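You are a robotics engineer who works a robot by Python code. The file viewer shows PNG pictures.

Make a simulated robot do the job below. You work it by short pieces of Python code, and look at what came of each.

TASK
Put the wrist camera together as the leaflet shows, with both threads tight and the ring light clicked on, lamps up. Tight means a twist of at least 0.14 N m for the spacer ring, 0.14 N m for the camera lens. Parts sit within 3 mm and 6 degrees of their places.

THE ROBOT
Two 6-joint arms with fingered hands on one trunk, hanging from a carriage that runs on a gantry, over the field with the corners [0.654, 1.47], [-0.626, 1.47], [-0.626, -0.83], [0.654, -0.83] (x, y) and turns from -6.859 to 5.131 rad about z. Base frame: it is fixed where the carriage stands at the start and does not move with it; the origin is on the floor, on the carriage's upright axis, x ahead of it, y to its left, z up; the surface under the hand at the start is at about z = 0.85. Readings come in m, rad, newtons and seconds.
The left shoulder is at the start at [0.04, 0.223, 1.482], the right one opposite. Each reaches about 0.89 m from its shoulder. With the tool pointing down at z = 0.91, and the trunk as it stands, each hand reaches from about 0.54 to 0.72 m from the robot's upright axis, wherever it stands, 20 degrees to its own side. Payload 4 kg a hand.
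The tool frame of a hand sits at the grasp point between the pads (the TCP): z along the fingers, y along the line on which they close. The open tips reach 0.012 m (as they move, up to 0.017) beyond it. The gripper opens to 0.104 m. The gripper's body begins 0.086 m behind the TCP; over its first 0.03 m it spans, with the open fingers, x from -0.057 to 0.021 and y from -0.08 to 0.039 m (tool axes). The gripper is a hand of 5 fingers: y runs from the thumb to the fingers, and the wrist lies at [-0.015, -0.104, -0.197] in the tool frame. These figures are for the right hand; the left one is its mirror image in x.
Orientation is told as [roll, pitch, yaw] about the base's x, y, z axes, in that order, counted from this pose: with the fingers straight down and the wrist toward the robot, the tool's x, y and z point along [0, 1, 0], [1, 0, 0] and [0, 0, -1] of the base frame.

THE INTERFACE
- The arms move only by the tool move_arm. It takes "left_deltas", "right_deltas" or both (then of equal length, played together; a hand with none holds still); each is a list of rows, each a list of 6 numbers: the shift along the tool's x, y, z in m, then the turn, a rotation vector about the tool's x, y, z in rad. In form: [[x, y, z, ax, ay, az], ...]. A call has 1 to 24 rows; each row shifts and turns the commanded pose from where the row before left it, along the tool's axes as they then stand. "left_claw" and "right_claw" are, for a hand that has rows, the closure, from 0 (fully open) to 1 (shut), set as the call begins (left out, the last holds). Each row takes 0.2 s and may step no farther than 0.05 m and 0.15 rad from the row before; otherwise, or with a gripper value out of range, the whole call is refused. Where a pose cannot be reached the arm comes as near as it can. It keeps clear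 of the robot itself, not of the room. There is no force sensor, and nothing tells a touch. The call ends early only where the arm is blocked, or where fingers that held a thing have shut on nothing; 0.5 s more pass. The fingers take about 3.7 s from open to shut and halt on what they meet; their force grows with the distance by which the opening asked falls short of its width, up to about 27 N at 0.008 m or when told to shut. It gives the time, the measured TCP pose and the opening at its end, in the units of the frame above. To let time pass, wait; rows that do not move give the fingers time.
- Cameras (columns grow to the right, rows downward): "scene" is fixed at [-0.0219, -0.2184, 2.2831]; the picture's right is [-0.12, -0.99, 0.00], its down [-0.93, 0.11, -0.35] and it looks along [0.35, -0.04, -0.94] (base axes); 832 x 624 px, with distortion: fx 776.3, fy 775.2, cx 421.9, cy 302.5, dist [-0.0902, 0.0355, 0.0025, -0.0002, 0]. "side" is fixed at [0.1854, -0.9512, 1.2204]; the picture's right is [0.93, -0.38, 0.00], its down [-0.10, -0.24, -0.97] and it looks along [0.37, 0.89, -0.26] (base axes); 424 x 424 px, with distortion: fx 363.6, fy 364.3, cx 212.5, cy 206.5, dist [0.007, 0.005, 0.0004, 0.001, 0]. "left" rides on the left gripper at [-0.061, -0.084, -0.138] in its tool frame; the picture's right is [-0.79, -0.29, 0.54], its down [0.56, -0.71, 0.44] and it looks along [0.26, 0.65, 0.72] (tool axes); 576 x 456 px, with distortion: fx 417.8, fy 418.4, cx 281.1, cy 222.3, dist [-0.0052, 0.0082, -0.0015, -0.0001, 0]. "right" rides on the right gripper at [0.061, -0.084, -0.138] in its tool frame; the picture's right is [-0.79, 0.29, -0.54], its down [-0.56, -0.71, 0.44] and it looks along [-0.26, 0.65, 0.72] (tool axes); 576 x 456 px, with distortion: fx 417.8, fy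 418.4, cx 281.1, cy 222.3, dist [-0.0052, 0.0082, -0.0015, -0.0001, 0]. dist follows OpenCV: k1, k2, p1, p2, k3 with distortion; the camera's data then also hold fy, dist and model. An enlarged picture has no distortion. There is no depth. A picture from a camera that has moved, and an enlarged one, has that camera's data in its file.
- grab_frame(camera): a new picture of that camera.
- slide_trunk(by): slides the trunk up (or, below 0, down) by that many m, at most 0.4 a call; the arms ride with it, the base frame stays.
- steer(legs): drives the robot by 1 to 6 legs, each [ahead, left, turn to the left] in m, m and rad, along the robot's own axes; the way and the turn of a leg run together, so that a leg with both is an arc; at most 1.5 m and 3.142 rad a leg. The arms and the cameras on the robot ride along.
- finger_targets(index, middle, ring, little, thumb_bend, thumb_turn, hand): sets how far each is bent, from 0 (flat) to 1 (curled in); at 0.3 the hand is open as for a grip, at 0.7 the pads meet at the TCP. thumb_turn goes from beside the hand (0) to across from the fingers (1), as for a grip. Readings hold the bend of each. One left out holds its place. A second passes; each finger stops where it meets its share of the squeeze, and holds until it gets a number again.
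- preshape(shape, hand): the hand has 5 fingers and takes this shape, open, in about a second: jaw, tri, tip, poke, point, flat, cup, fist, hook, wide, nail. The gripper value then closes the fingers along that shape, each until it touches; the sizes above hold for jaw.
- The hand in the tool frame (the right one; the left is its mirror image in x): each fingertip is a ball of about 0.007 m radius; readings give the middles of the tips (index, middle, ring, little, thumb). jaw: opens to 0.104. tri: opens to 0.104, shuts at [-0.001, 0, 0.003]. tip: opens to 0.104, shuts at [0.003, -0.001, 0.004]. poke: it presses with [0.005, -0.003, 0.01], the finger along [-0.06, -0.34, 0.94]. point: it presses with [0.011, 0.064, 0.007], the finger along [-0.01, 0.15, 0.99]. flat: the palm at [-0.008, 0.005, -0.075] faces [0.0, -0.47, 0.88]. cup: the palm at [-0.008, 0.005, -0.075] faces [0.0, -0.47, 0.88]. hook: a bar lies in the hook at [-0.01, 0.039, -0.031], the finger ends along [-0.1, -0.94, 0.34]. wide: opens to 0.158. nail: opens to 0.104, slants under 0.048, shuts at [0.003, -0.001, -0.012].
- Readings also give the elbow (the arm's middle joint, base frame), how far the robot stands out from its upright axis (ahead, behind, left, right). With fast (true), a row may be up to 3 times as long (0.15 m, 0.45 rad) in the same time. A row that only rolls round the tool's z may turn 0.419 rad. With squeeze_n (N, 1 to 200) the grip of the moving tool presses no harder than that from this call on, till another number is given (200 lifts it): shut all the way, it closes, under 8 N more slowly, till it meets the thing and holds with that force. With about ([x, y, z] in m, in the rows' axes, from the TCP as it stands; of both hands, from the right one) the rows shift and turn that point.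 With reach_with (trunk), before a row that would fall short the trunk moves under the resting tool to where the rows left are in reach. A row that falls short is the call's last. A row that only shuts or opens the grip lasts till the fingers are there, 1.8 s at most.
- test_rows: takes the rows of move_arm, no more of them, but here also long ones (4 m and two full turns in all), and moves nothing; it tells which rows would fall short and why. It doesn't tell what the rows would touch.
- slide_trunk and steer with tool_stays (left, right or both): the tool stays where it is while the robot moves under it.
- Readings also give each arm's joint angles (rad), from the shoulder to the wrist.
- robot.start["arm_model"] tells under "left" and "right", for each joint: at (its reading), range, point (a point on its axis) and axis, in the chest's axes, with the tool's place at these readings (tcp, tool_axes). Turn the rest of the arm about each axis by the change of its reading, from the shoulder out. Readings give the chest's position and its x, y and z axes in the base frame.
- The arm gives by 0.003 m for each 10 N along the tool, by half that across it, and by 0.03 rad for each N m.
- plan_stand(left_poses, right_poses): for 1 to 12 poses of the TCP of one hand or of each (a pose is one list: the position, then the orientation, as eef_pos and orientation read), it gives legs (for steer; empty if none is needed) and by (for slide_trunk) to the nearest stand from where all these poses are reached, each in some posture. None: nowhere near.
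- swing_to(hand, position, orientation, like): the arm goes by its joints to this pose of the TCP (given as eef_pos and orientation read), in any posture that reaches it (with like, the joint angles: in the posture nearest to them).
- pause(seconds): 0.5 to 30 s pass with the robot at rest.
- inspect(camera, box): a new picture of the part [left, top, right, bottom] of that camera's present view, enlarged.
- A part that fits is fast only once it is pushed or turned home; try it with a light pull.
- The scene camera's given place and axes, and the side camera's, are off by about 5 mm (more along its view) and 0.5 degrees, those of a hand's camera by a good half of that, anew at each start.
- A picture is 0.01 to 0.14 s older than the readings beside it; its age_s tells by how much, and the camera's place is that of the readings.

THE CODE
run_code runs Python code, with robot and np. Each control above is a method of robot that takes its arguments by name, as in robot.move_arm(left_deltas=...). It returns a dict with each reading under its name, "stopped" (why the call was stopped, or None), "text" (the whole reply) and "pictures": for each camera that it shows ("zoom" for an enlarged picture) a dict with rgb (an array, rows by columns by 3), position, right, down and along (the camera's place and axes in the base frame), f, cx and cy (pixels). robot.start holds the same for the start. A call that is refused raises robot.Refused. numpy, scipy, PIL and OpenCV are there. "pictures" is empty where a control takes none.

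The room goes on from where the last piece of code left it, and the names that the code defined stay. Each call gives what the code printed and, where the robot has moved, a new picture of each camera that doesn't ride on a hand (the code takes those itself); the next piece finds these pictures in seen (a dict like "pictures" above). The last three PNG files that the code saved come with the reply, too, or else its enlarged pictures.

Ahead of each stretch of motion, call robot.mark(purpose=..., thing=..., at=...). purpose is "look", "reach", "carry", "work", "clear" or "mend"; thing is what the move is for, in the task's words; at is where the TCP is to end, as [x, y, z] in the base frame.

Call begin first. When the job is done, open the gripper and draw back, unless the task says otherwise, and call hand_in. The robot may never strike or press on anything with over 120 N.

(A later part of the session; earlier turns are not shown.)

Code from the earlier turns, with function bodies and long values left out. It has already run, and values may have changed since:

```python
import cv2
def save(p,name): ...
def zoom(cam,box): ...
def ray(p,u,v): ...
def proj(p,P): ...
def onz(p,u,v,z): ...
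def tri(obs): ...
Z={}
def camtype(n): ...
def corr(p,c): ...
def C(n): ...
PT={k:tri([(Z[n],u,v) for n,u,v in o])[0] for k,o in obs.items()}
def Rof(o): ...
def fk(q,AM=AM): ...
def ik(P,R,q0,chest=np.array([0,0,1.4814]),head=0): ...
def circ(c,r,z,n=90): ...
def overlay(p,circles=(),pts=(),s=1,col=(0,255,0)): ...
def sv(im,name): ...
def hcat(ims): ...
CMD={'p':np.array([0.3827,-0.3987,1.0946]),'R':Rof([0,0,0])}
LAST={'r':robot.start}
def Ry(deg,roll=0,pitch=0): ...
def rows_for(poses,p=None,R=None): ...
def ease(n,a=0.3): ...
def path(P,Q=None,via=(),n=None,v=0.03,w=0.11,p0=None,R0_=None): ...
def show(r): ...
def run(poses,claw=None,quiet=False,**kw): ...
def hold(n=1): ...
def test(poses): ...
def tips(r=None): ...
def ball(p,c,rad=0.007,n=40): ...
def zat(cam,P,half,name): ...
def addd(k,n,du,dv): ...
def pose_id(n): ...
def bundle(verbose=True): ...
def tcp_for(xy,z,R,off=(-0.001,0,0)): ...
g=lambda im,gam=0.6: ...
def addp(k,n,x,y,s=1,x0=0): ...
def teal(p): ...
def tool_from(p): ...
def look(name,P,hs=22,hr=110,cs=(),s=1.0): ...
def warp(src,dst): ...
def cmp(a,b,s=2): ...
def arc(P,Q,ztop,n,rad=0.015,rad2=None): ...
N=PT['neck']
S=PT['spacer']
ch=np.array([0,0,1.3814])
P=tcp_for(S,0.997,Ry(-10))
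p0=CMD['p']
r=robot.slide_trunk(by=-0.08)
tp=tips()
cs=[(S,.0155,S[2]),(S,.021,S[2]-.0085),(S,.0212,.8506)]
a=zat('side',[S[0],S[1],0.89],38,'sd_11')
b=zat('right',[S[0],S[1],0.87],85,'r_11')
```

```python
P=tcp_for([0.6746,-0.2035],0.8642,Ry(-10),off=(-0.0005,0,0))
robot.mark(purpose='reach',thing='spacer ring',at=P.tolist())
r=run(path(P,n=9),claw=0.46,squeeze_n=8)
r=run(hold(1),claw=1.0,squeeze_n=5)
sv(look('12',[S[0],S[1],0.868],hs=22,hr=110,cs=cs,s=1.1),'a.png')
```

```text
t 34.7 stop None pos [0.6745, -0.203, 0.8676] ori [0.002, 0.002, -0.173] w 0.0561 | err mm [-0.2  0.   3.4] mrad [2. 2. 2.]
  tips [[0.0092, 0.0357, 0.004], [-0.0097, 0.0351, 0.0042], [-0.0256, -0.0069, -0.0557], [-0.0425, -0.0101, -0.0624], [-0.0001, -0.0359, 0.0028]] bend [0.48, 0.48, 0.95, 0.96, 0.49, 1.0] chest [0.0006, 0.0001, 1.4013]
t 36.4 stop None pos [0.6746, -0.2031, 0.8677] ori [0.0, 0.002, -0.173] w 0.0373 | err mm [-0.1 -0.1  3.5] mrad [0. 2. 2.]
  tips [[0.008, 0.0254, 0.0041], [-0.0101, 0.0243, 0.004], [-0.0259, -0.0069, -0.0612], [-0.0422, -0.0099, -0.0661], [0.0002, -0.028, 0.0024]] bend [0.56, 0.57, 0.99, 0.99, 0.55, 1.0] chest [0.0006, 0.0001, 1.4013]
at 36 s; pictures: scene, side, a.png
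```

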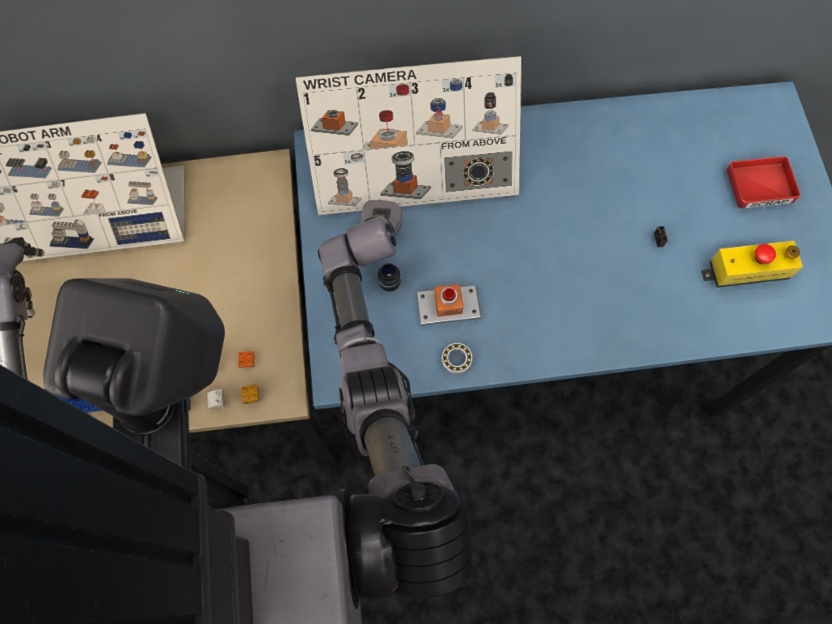

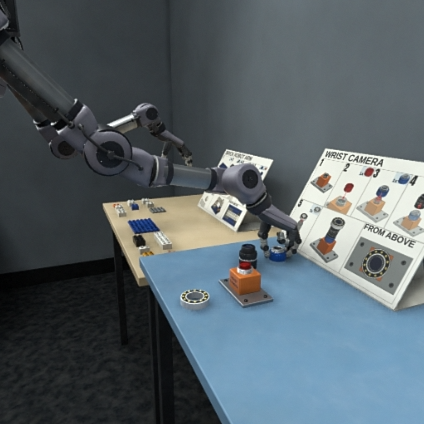

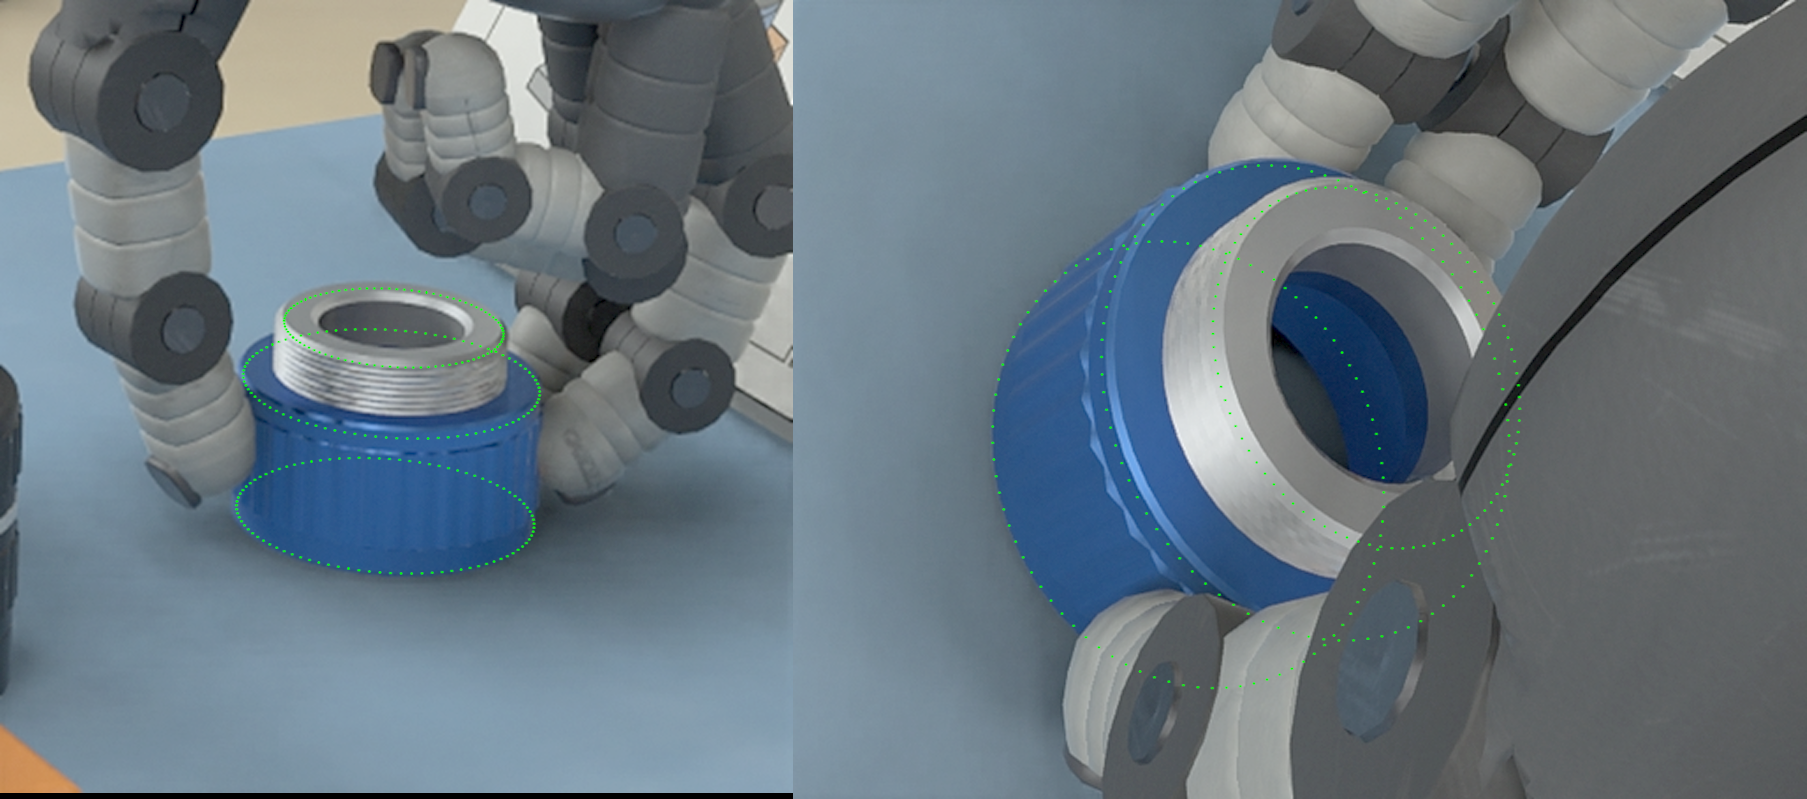

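```python
robot.mark(purpose='carry',thing='spacer ring',at=[N[0],N[1],0.92])
r=run(path(CMD['p']+[0,0,0.008],n=4))
sv(look('13',[S[0],S[1],0.875],hs=22,hr=110,s=1.1),'a.png');sv(cmp('r_12','r_13',1.6),'b.png')
```

```text
t 37.7 stop None pos [0.6751, -0.2021, 0.873] ori [0.0, 0.002, -0.173] w 0.0373 | err mm [0.4 0.9 0.8] mrad [0. 2. 2.]
  tips [[0.008, 0.0254, 0.0041], [-0.0101, 0.0243, 0.004], [-0.0262, -0.0062, -0.0643], [-0.0428, -0.0077, -0.069], [0.0002, -0.028, 0.0024]] bend [0.57, 0.57, 1.0, 1.0, 0.56, 1.0] chest [0.0007, 0.0001, 1.4013]
at 38 s; pictures: scene, side, a.png, b.png
```

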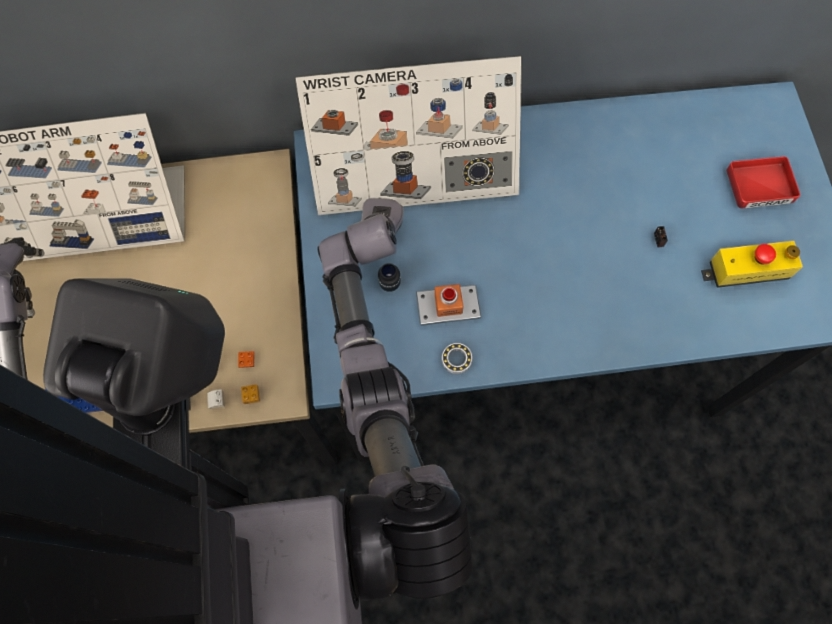

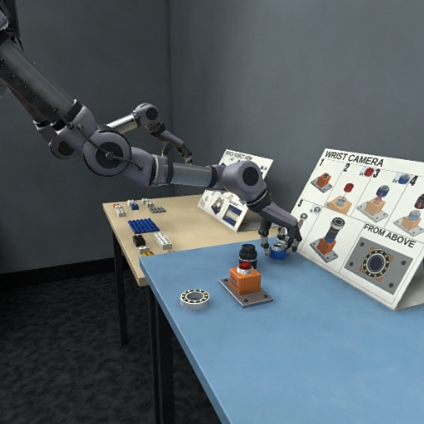

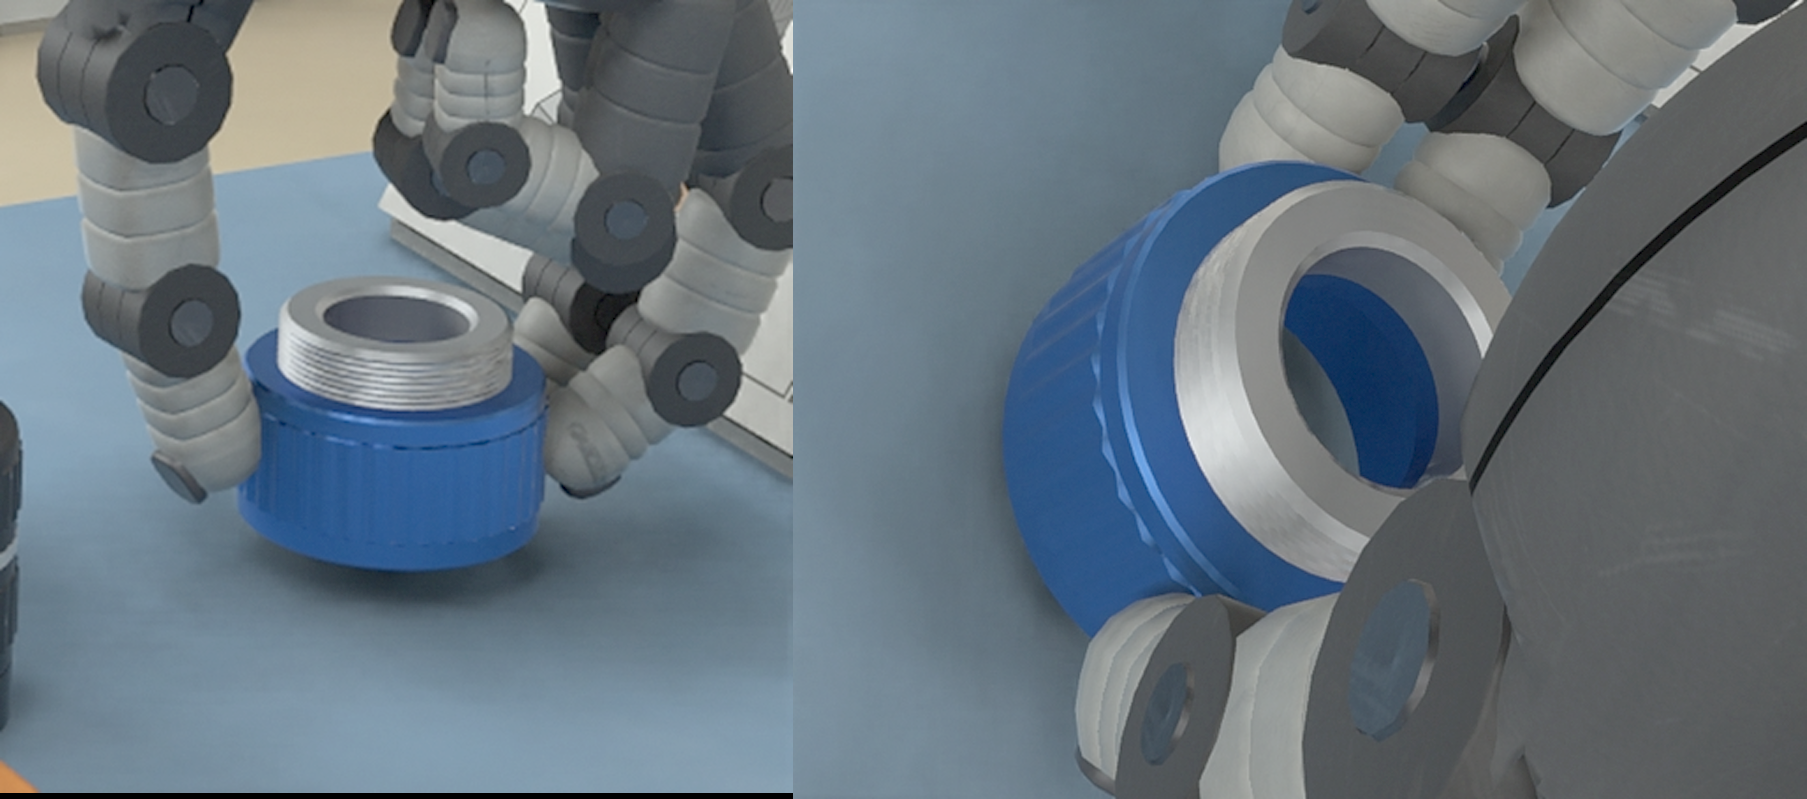

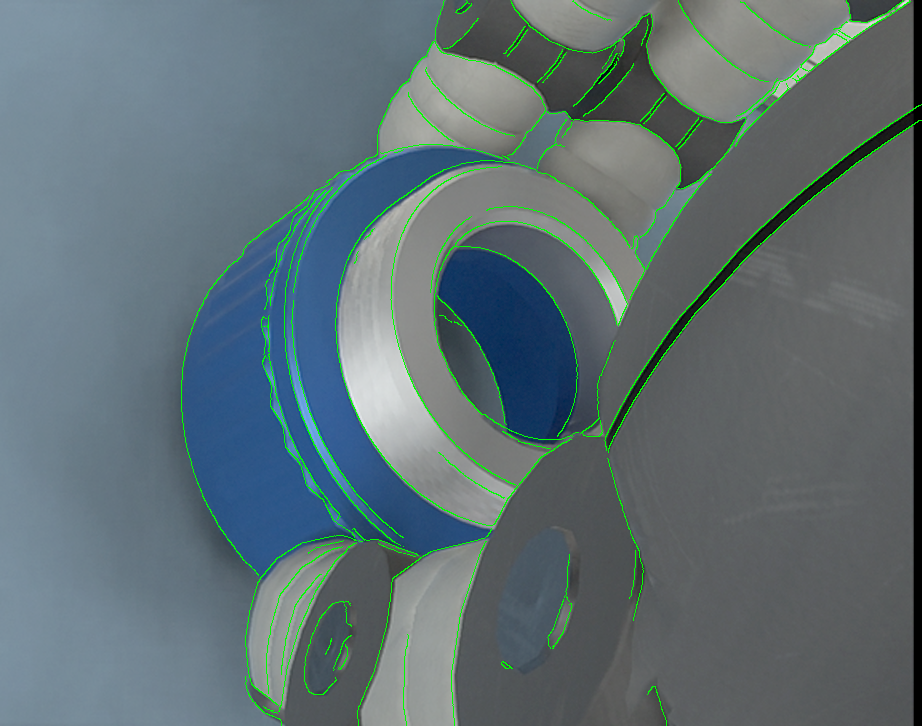

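```python
OFF=np.array([-0.0005,-0.0005,0])
P=tcp_for(N,0.934,Ry(90),off=OFF)
ps=arc(P,Ry(90),0.953,24,rad=0.02)
R_start=CMD['R'];e=np.concatenate([np.zeros(4),ease(19,0.2),[1]])
ps=[(p,Ry(-10+100*s)) for (p,_),s in zip(ps,e)]
print(np.abs(np.array(rows_for(ps))).max(0).round(3));print([ (p.round(3).tolist(),round(-10+100*s)) for (p,_),s in zip(ps[:10],e)]);test(ps)
r=run(ps)
cs=[(N,.0155,N[2]),(N,.0165,0.8985),(N,.0118,0.9145),(N,.0212,0.9204),(N,.021,0.9408),(N,.0155,0.9493)]
sv(look('14',[N[0],N[1],0.922],hs=24,hr=135,cs=cs,s=1.15),'a.png');sv(cmp('r_12','r_14',1.3),'b.png')
c=zat('scene',[N[0],N[1],0.925],50,'sc_14');sv(overlay(c,cs,s=1.3),'c.png')
```

```text
[0.008 0.015 0.015 0.    0.    0.115]
[([0.675, -0.203, 0.874], -10), ([0.675, -0.203, 0.878], -10), ([0.675, -0.203, 0.886], -10), ([0.675, -0.203, 0.897], -10), ([0.675, -0.203, 0.91], -9), ([0.675, -0.203, 0.925], -7), ([0.673, -0.204, 0.939], -2), ([0.665, -0.211, 0.948], 4), ([0.653, -0.22, 0.952], 10), ([0.642, -0.229, 0.953], 17)]
every row is in reach
right fingertips at the last pose, as now bent (base frame): [[0.507, -0.304, 0.931], [0.525, -0.305, 0.931], [0.542, -0.335, 0.999], [0.558, -0.337, 1.004], [0.515, -0.357, 0.932]]
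t 42.6 stop None pos [0.5153, -0.3301, 0.9346] ori [0.0, -0.005, 1.572] w 0.0373 | err mm [ 0.5 -0.8  0.6] mrad [5. 0. 1.]
  tips [[0.008, 0.0254, 0.0041], [-0.0101, 0.0243, 0.004], [-0.0266, -0.0042, -0.0637], [-0.0428, -0.0077, -0.069], [0.0002, -0.028, 0.0024]] bend [0.57, 0.57, 1.0, 1.0, 0.56, 1.0] chest [0.0007, 0.0002, 1.4013]
at 43 s; pictures: scene, side, a.png, b.png, c.png
```

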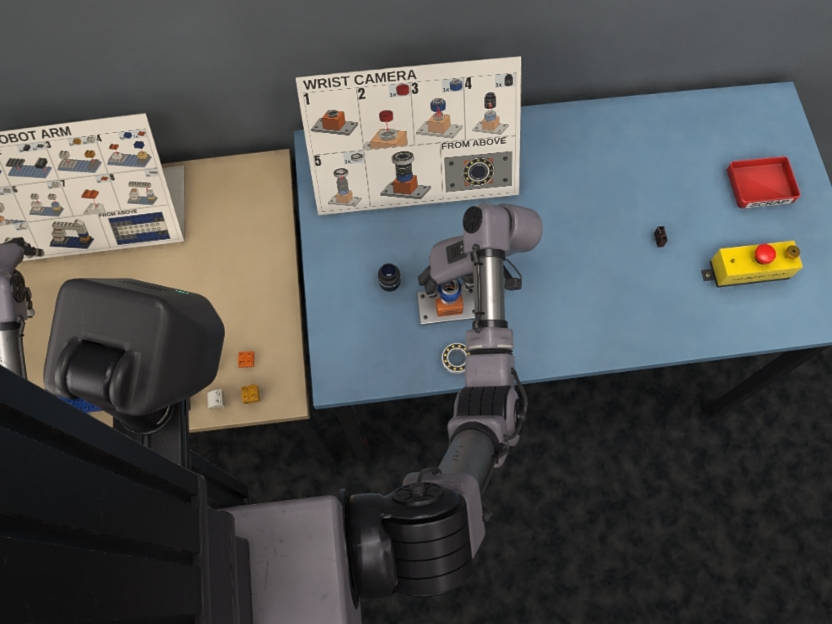

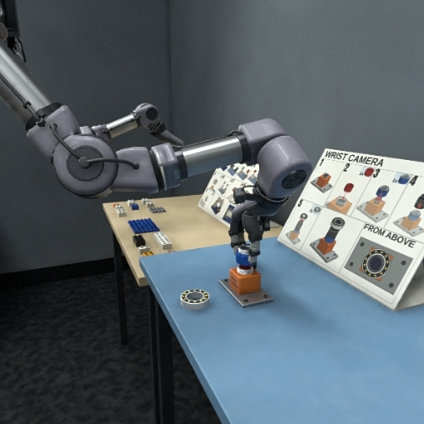

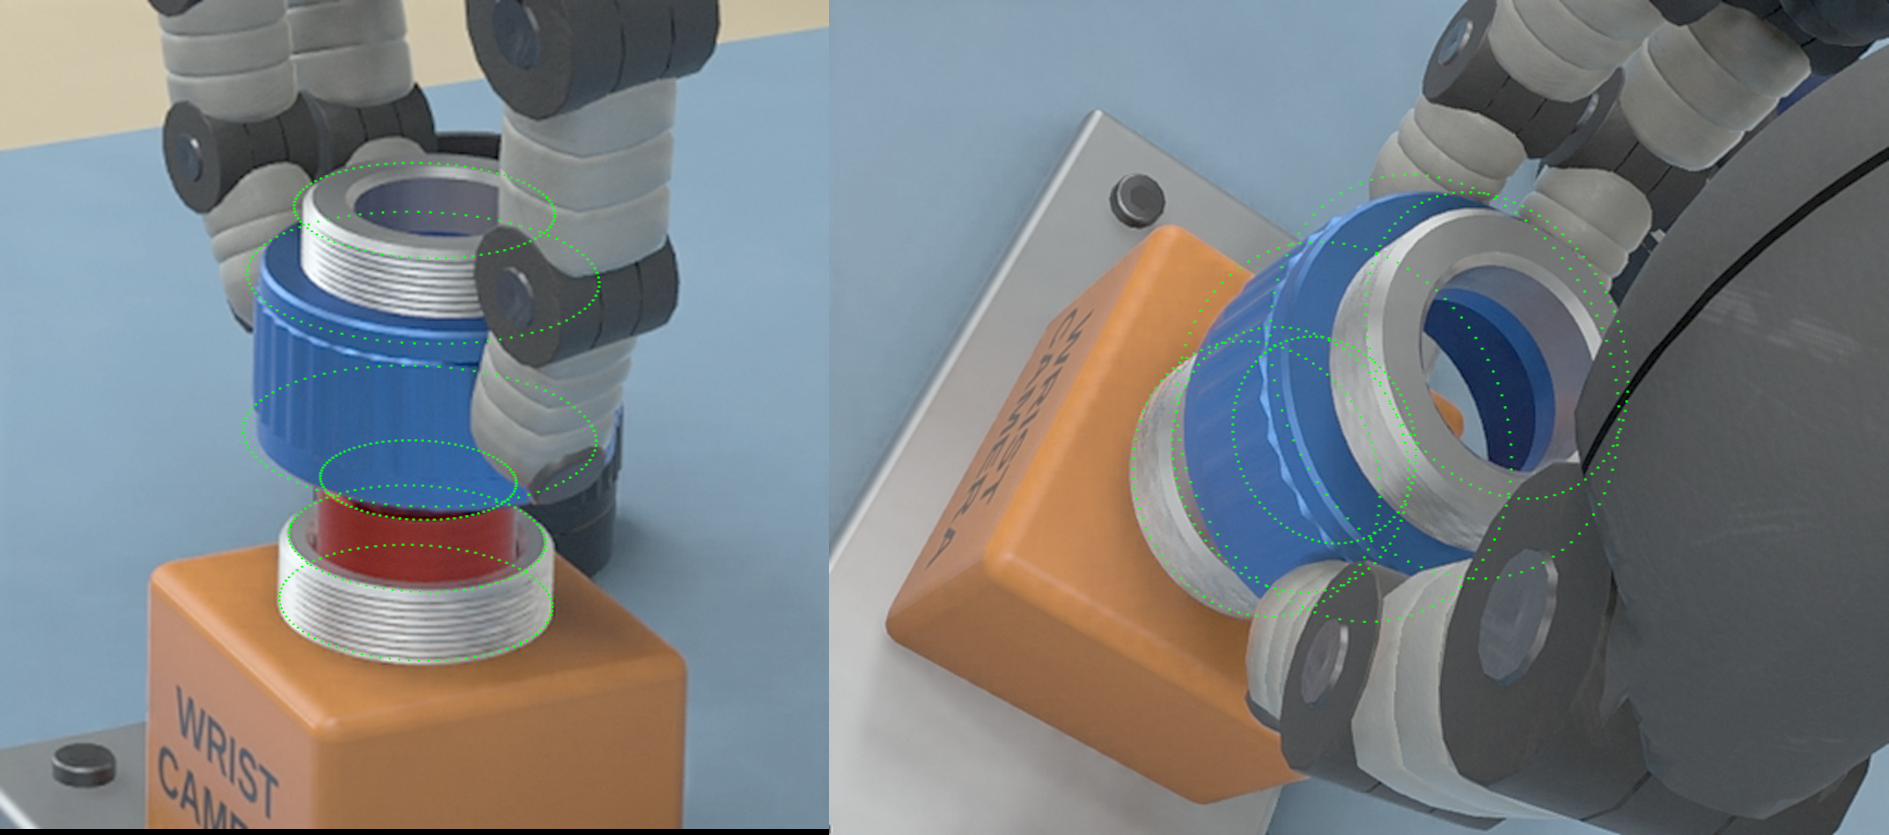

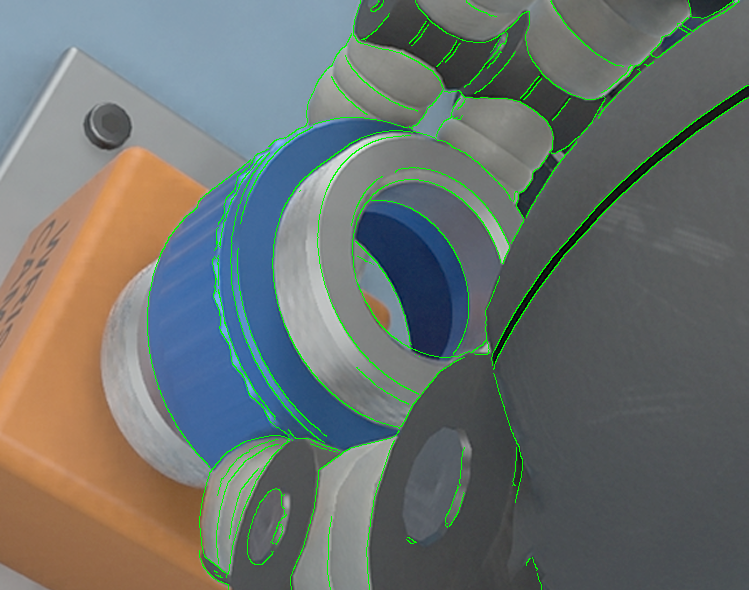

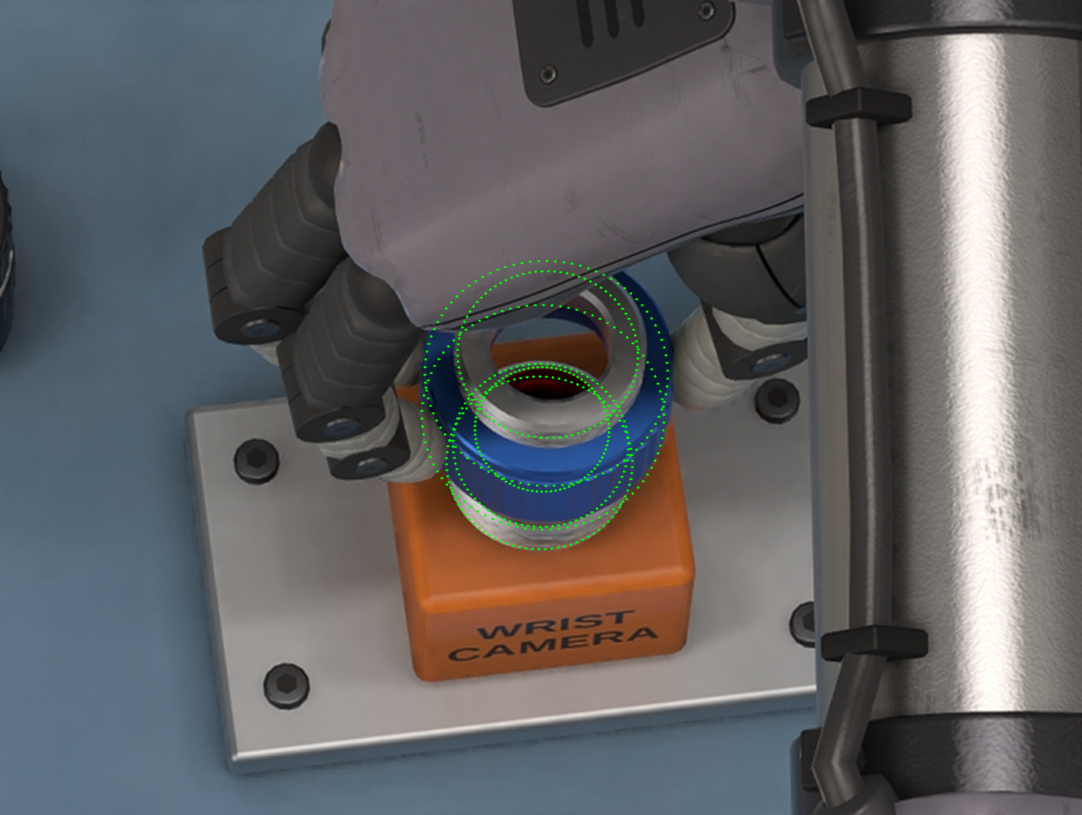

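```python
P=CMD['p']+[-0.0011,0.0008,0];P[2]=0.9025+0.0146
robot.mark(purpose='carry',thing='spacer ring',at=P.tolist())
r=run(path(P,n=8,via=[[P[0],P[1],0.932],[P[0],P[1],0.928]]))
def spc(zb,c=None):
    c=N if c is None else c
    return [(c,.0212,zb),(c,.021,zb+.0204),(c,.0155,zb+.0289)]
cs=[(N,.0165,0.8985)]+spc(0.9025)
sv(look('15',[N[0],N[1],0.915],hs=24,hr=135,cs=cs,s=1.15),'a.png');sv(cmp('r_14','r_15',1.5),'b.png')
```

```text
t 44.5 stop None pos [0.5146, -0.3297, 0.9189] ori [0.0, -0.003, 1.572] w 0.0373 | err mm [ 0.9 -1.2  1.8] mrad [3. 0. 1.]
  tips [[0.008, 0.0254, 0.0041], [-0.0101, 0.0243, 0.004], [-0.0266, -0.0042, -0.0637], [-0.0428, -0.0077, -0.069], [0.0002, -0.028, 0.0024]] bend [0.57, 0.57, 1.0, 1.0, 0.56, 1.0] chest [0.0004, -0.0, 1.4013]
at 44 s; pictures: scene, side, a.png, b.png
```

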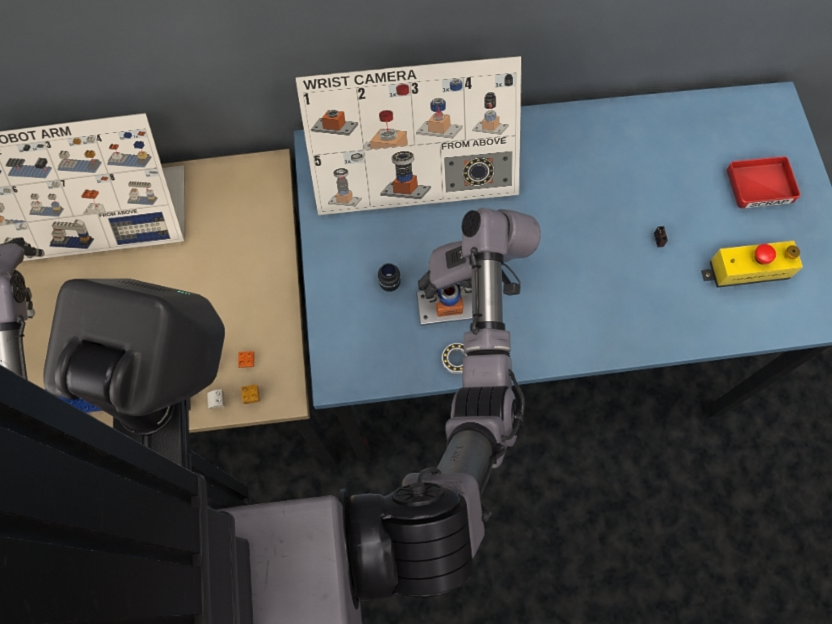

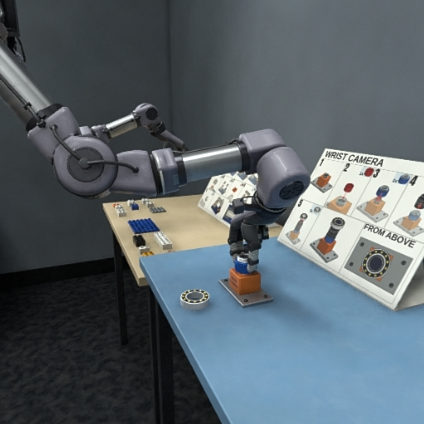

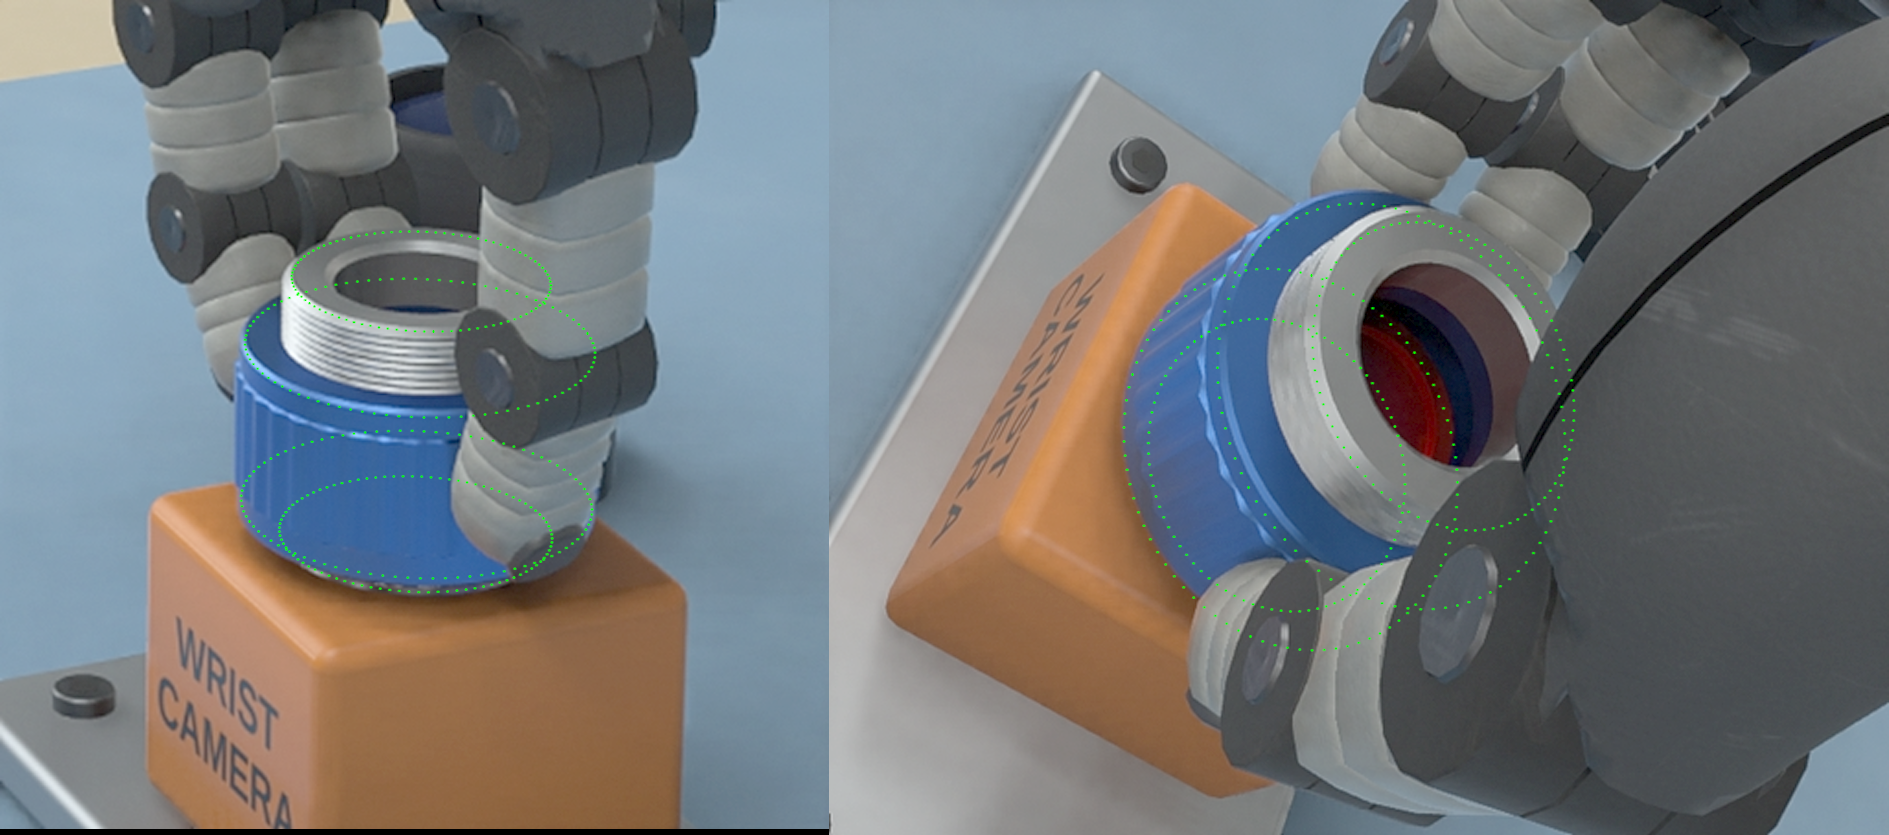

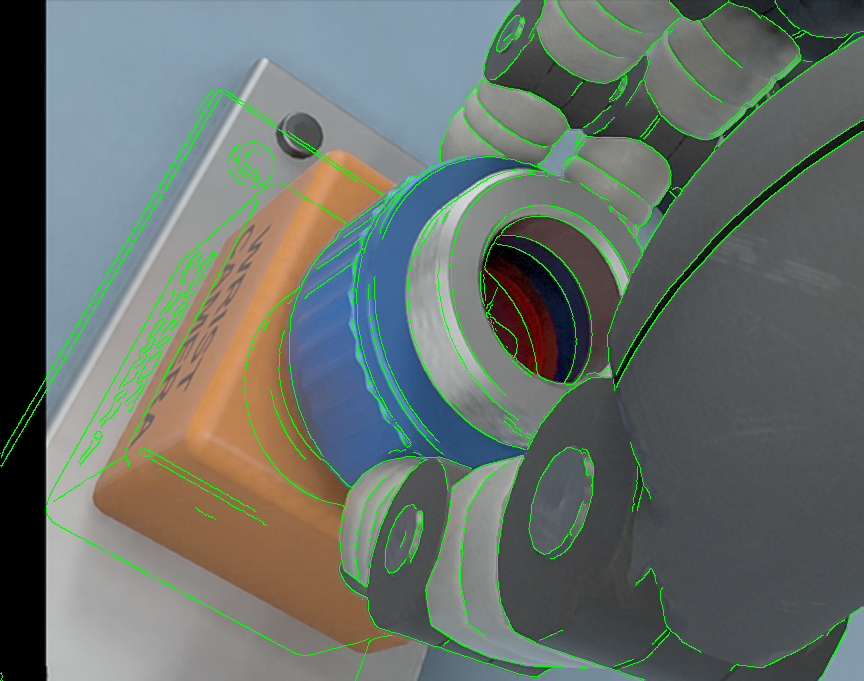

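```python
OFF=np.array([-0.0009,-0.0004,0]);AX=(CMD['p']+CMD['R']@OFF)[:2].copy();print(AX)
def stroke(y0,y1,dz,n=24,a=0.1):
    z0=CMD['p'][2];d0=CMD['p']-tcp_for(AX,z0,Ry(y0),OFF)
    return [(tcp_for(AX,z0+dz*s,Ry(y0+(y1-y0)*s),OFF)+d0*(1-s),Ry(y0+(y1-y0)*s)) for s in ease(n,a)]
ps=stroke(90,-90,-0.0015);print(np.abs(np.array(rows_for(ps))).max(0).round(3));test(ps)
robot.mark(purpose='work',thing='spacer ring',at=ps[-1][0].tolist())
r=run(ps,squeeze_n=8);print(r['chest axes'])
sv(look('16',[N[0],N[1],0.915],hs=24,hr=135,cs=cs,s=1.15),'a.png');sv(cmp('r_15','r_16',1.5),'b.png')
```

```text
[ 0.51459837 -0.32886711]
[0.    0.    0.    0.    0.    0.145]
every row is in reach
right fingertips at the last pose, as now bent (base frame): [[0.523, -0.355, 0.912], [0.505, -0.354, 0.912], [0.488, -0.325, 0.98], [0.472, -0.322, 0.985], [0.515, -0.302, 0.913]]
t 49.5 stop None pos [0.5151, -0.33, 0.9166] ori [0.003, 0.002, -1.572] w 0.0375 | err mm [-0.4 -0.7  1. ] mrad [ 2. -3. -1.]
  tips [[0.0076, 0.0247, 0.0046], [-0.0101, 0.0237, 0.0032], [-0.0266, -0.005, -0.0656], [-0.0426, -0.0067, -0.07], [-0.0009, -0.0268, 0.0027]] bend [0.57, 0.57, 1.0, 1.0, 0.55, 1.0] chest [0.0007, -0.0, 1.4013]
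[[1.0, 0.0, 0.0001], [0.0, 1.0, -0.0001], [-0.0001, 0.0001, 1.0]]
at 49 s; pictures: scene, side, a.png, b.png
```

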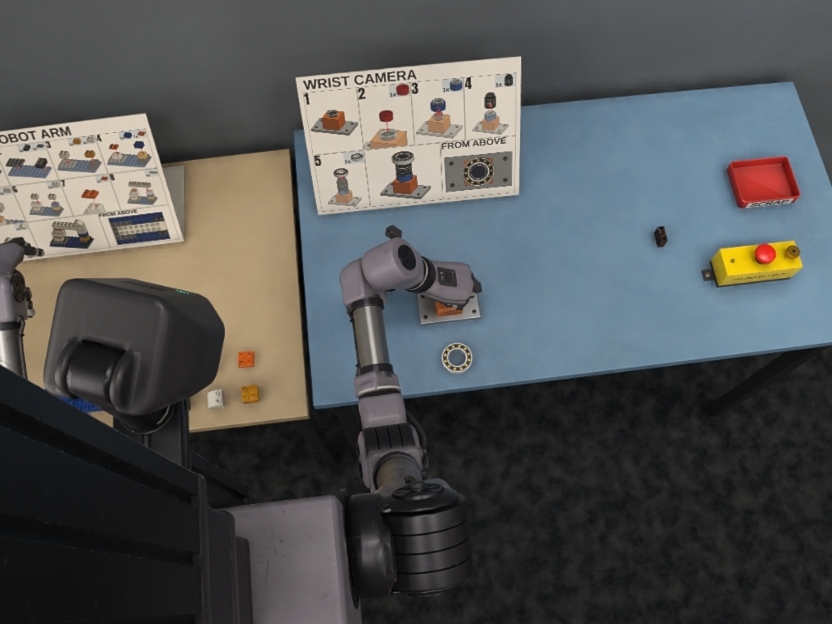

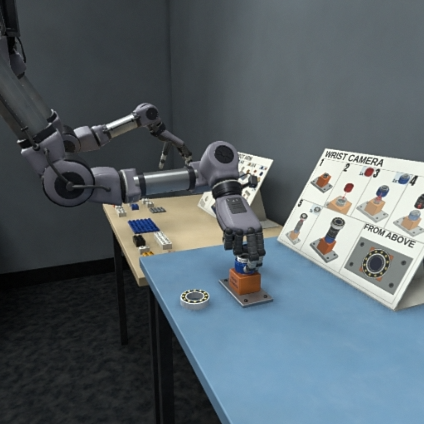

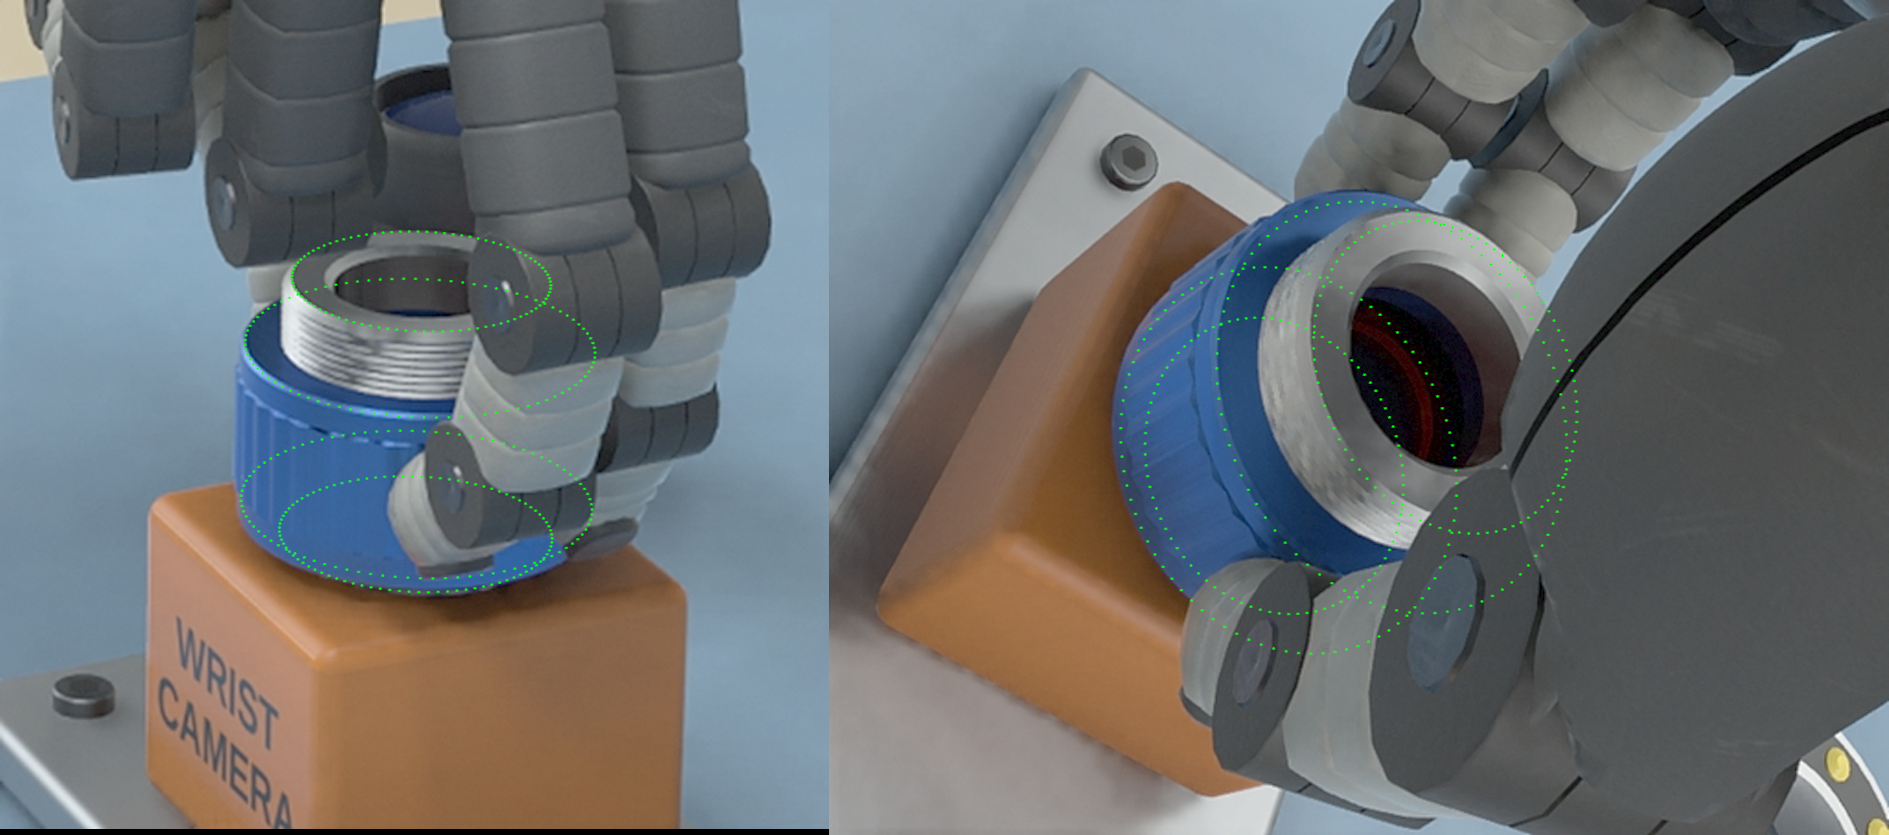

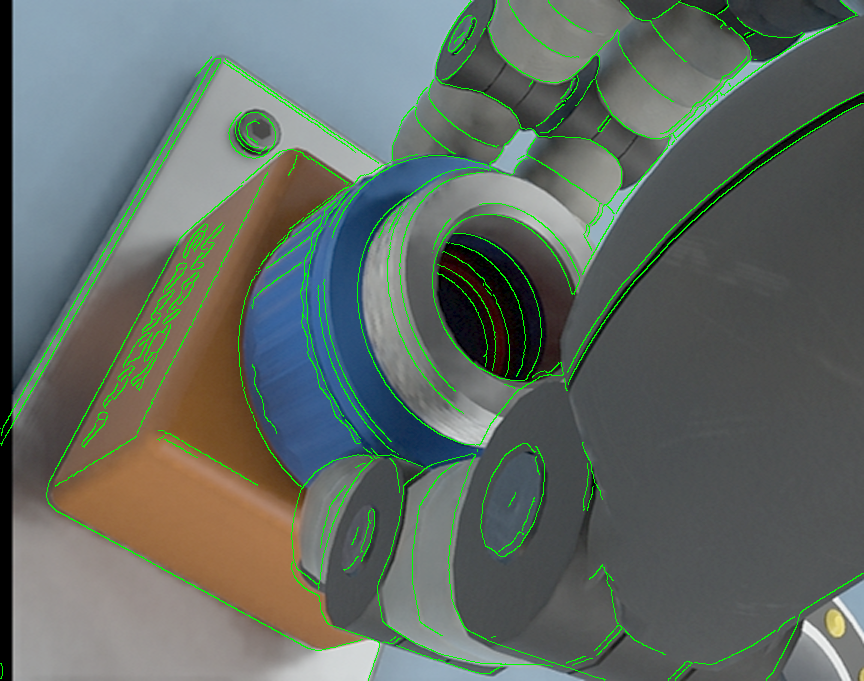

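```python
YAW={'y':-90}
def roll(y1,n,a=0.25):
    y0=YAW['y'];YAW['y']=y1
    return [(CMD['p'].copy(),Ry(y0+(y1-y0)*s)) for s in ease(n,a)]
def vshift(n0,n1,roi):
    A=cv2.cvtColor(np.asarray(Z[n0]['rgb']).astype(np.uint8),cv2.COLOR_RGB2LAB)[...,2].astype(np.float32)
    B=cv2.cvtColor(warp(Z[n1],Z[n0]),cv2.COLOR_RGB2LAB)[...,2].astype(np.float32)
    x0,y0,x1,y1=roi;best=[]
    for dy in np.arange(-5,30,0.1):
        M=np.float32([[1,0,0.02*dy],[0,1,-dy]]);W=cv2.warpAffine(B,M,B.shape[::-1]);best.append((np.abs(W[y0:y1,x0:x1]-A[y0:y1,x0:x1]).mean(),dy))
    e,dy=min(best);q=proj(C(n0),[[N[0],N[1],0.92],[N[0],N[1],0.919]]);return round(dy/(q[1,1]-q[0,1]),2),round(float(e),2)
ROI=(145,170,185,215);ROI2=(125,260,185,310)
print('sunk mm',vshift('sd_15','sd_16',ROI),vshift('sd_15','sd_16',ROI2))
robot.mark(purpose='work',thing='spacer ring',at=[AX[0],AX[1],0.915])
Pc=np.array([AX[0],AX[1],0.9148])
ps=hold(1)+[(Pc,CMD['R'].copy())]+[(Pc,R) for _,R in roll(95,12)]
test(ps+[(Pc,Ry(0)),(Pc,Ry(-110))])
r=run(ps,claw=0.49)
r=run(hold(1),claw=1.0,squeeze_n=8)
im=look('17',[N[0],N[1],0.915],hs=24,hr=135,cs=cs,s=1.0);sv(im,'a.png')
print('sunk mm',vshift('sd_15','sd_17',ROI),vshift('sd_15','sd_17',ROI2))
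```

```text
sunk mm (np.float64(0.58), 2.89) (np.float64(0.48), 2.28)
every row is in reach
right fingertips at the last pose, as now bent (base frame): [[0.514, -0.355, 0.912], [0.497, -0.348, 0.913], [0.491, -0.315, 0.982], [0.476, -0.308, 0.986], [0.523, -0.304, 0.913]]
t 53.8 stop None pos [0.5141, -0.3276, 0.9157] ori [-0.006, -0.004, 1.656] w 0.0529 | err mm [-0.5  1.3  0.9] mrad [ 5. -6. -2.]
  tips [[0.0089, 0.0329, 0.0034], [-0.0099, 0.0349, 0.0055], [-0.026, -0.0075, -0.055], [-0.0421, -0.0104, -0.0617], [0.0002, -0.0349, 0.0025]] bend [0.5, 0.5, 0.95, 0.96, 0.5, 1.0] chest [0.0006, -0.0, 1.4013]
t 55.5 stop None pos [0.5137, -0.3274, 0.9152] ori [-0.001, -0.003, 1.654] w 0.0374 | err mm [-0.9  1.5  0.4] mrad [ 3. -1. -4.]
  tips [[0.008, 0.0258, 0.004], [-0.0107, 0.0225, 0.0038], [-0.0262, -0.0073, -0.0608], [-0.0423, -0.0102, -0.0667], [0.0, -0.0278, 0.0028]] bend [0.57, 0.58, 0.99, 0.99, 0.55, 1.0] chest [0.0006, 0.0002, 1.4013]
sunk mm (np.float64(0.48), 1.09) (np.float64(0.38), 1.68)
at 55 s; pictures: scene, side, a.png
```

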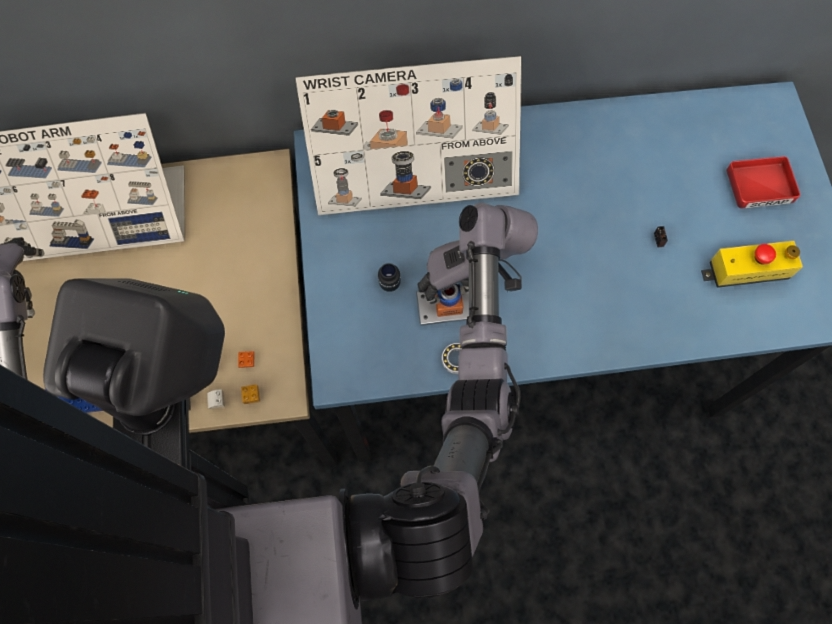

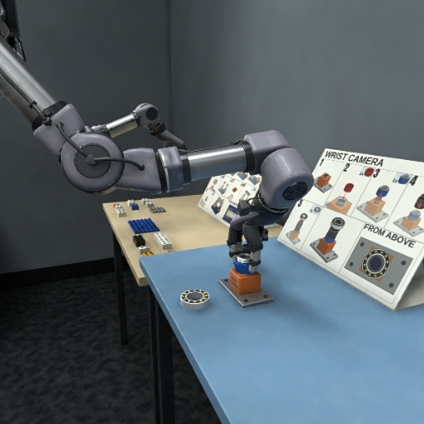

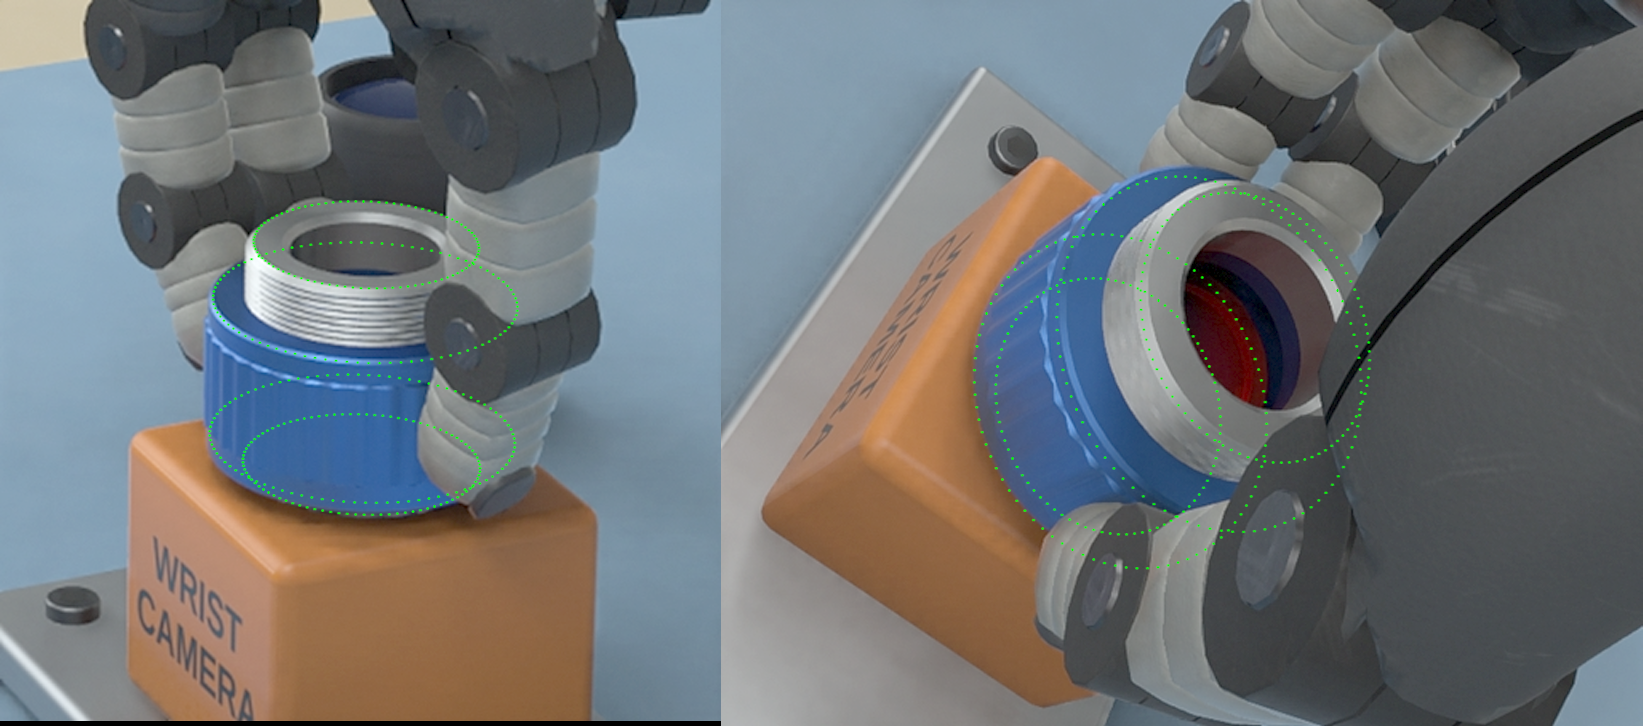

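```python
r=run(roll(-110,20,0.15))
sv(look('18',[N[0],N[1],0.915],hs=24,hr=135,cs=cs,s=1.0),'a.png');sv(cmp('r_17','r_18',1.8),'b.png')
print('sunk mm',vshift('sd_15','sd_18',ROI),vshift('sd_15','sd_18',ROI2))
```

```text
t 60.0 stop None pos [0.5144, -0.331, 0.9145] ori [0.005, -0.005, -1.922] w 0.037 | err mm [-0.2 -2.1 -0.3] mrad [-6. -3. -2.]
  tips [[0.008, 0.0258, 0.004], [-0.01, 0.0237, 0.0035], [-0.0272, -0.0041, -0.0652], [-0.0435, -0.0069, -0.07], [-0.0017, -0.0275, 0.0036]] bend [0.57, 0.57, 1.0, 1.0, 0.55, 1.0] chest [0.0003, -0.0001, 1.4013]
sunk mm (np.float64(1.09), 12.04) (np.float64(1.07), 12.98)
at 60 s; pictures: scene, side, a.png, b.png
```

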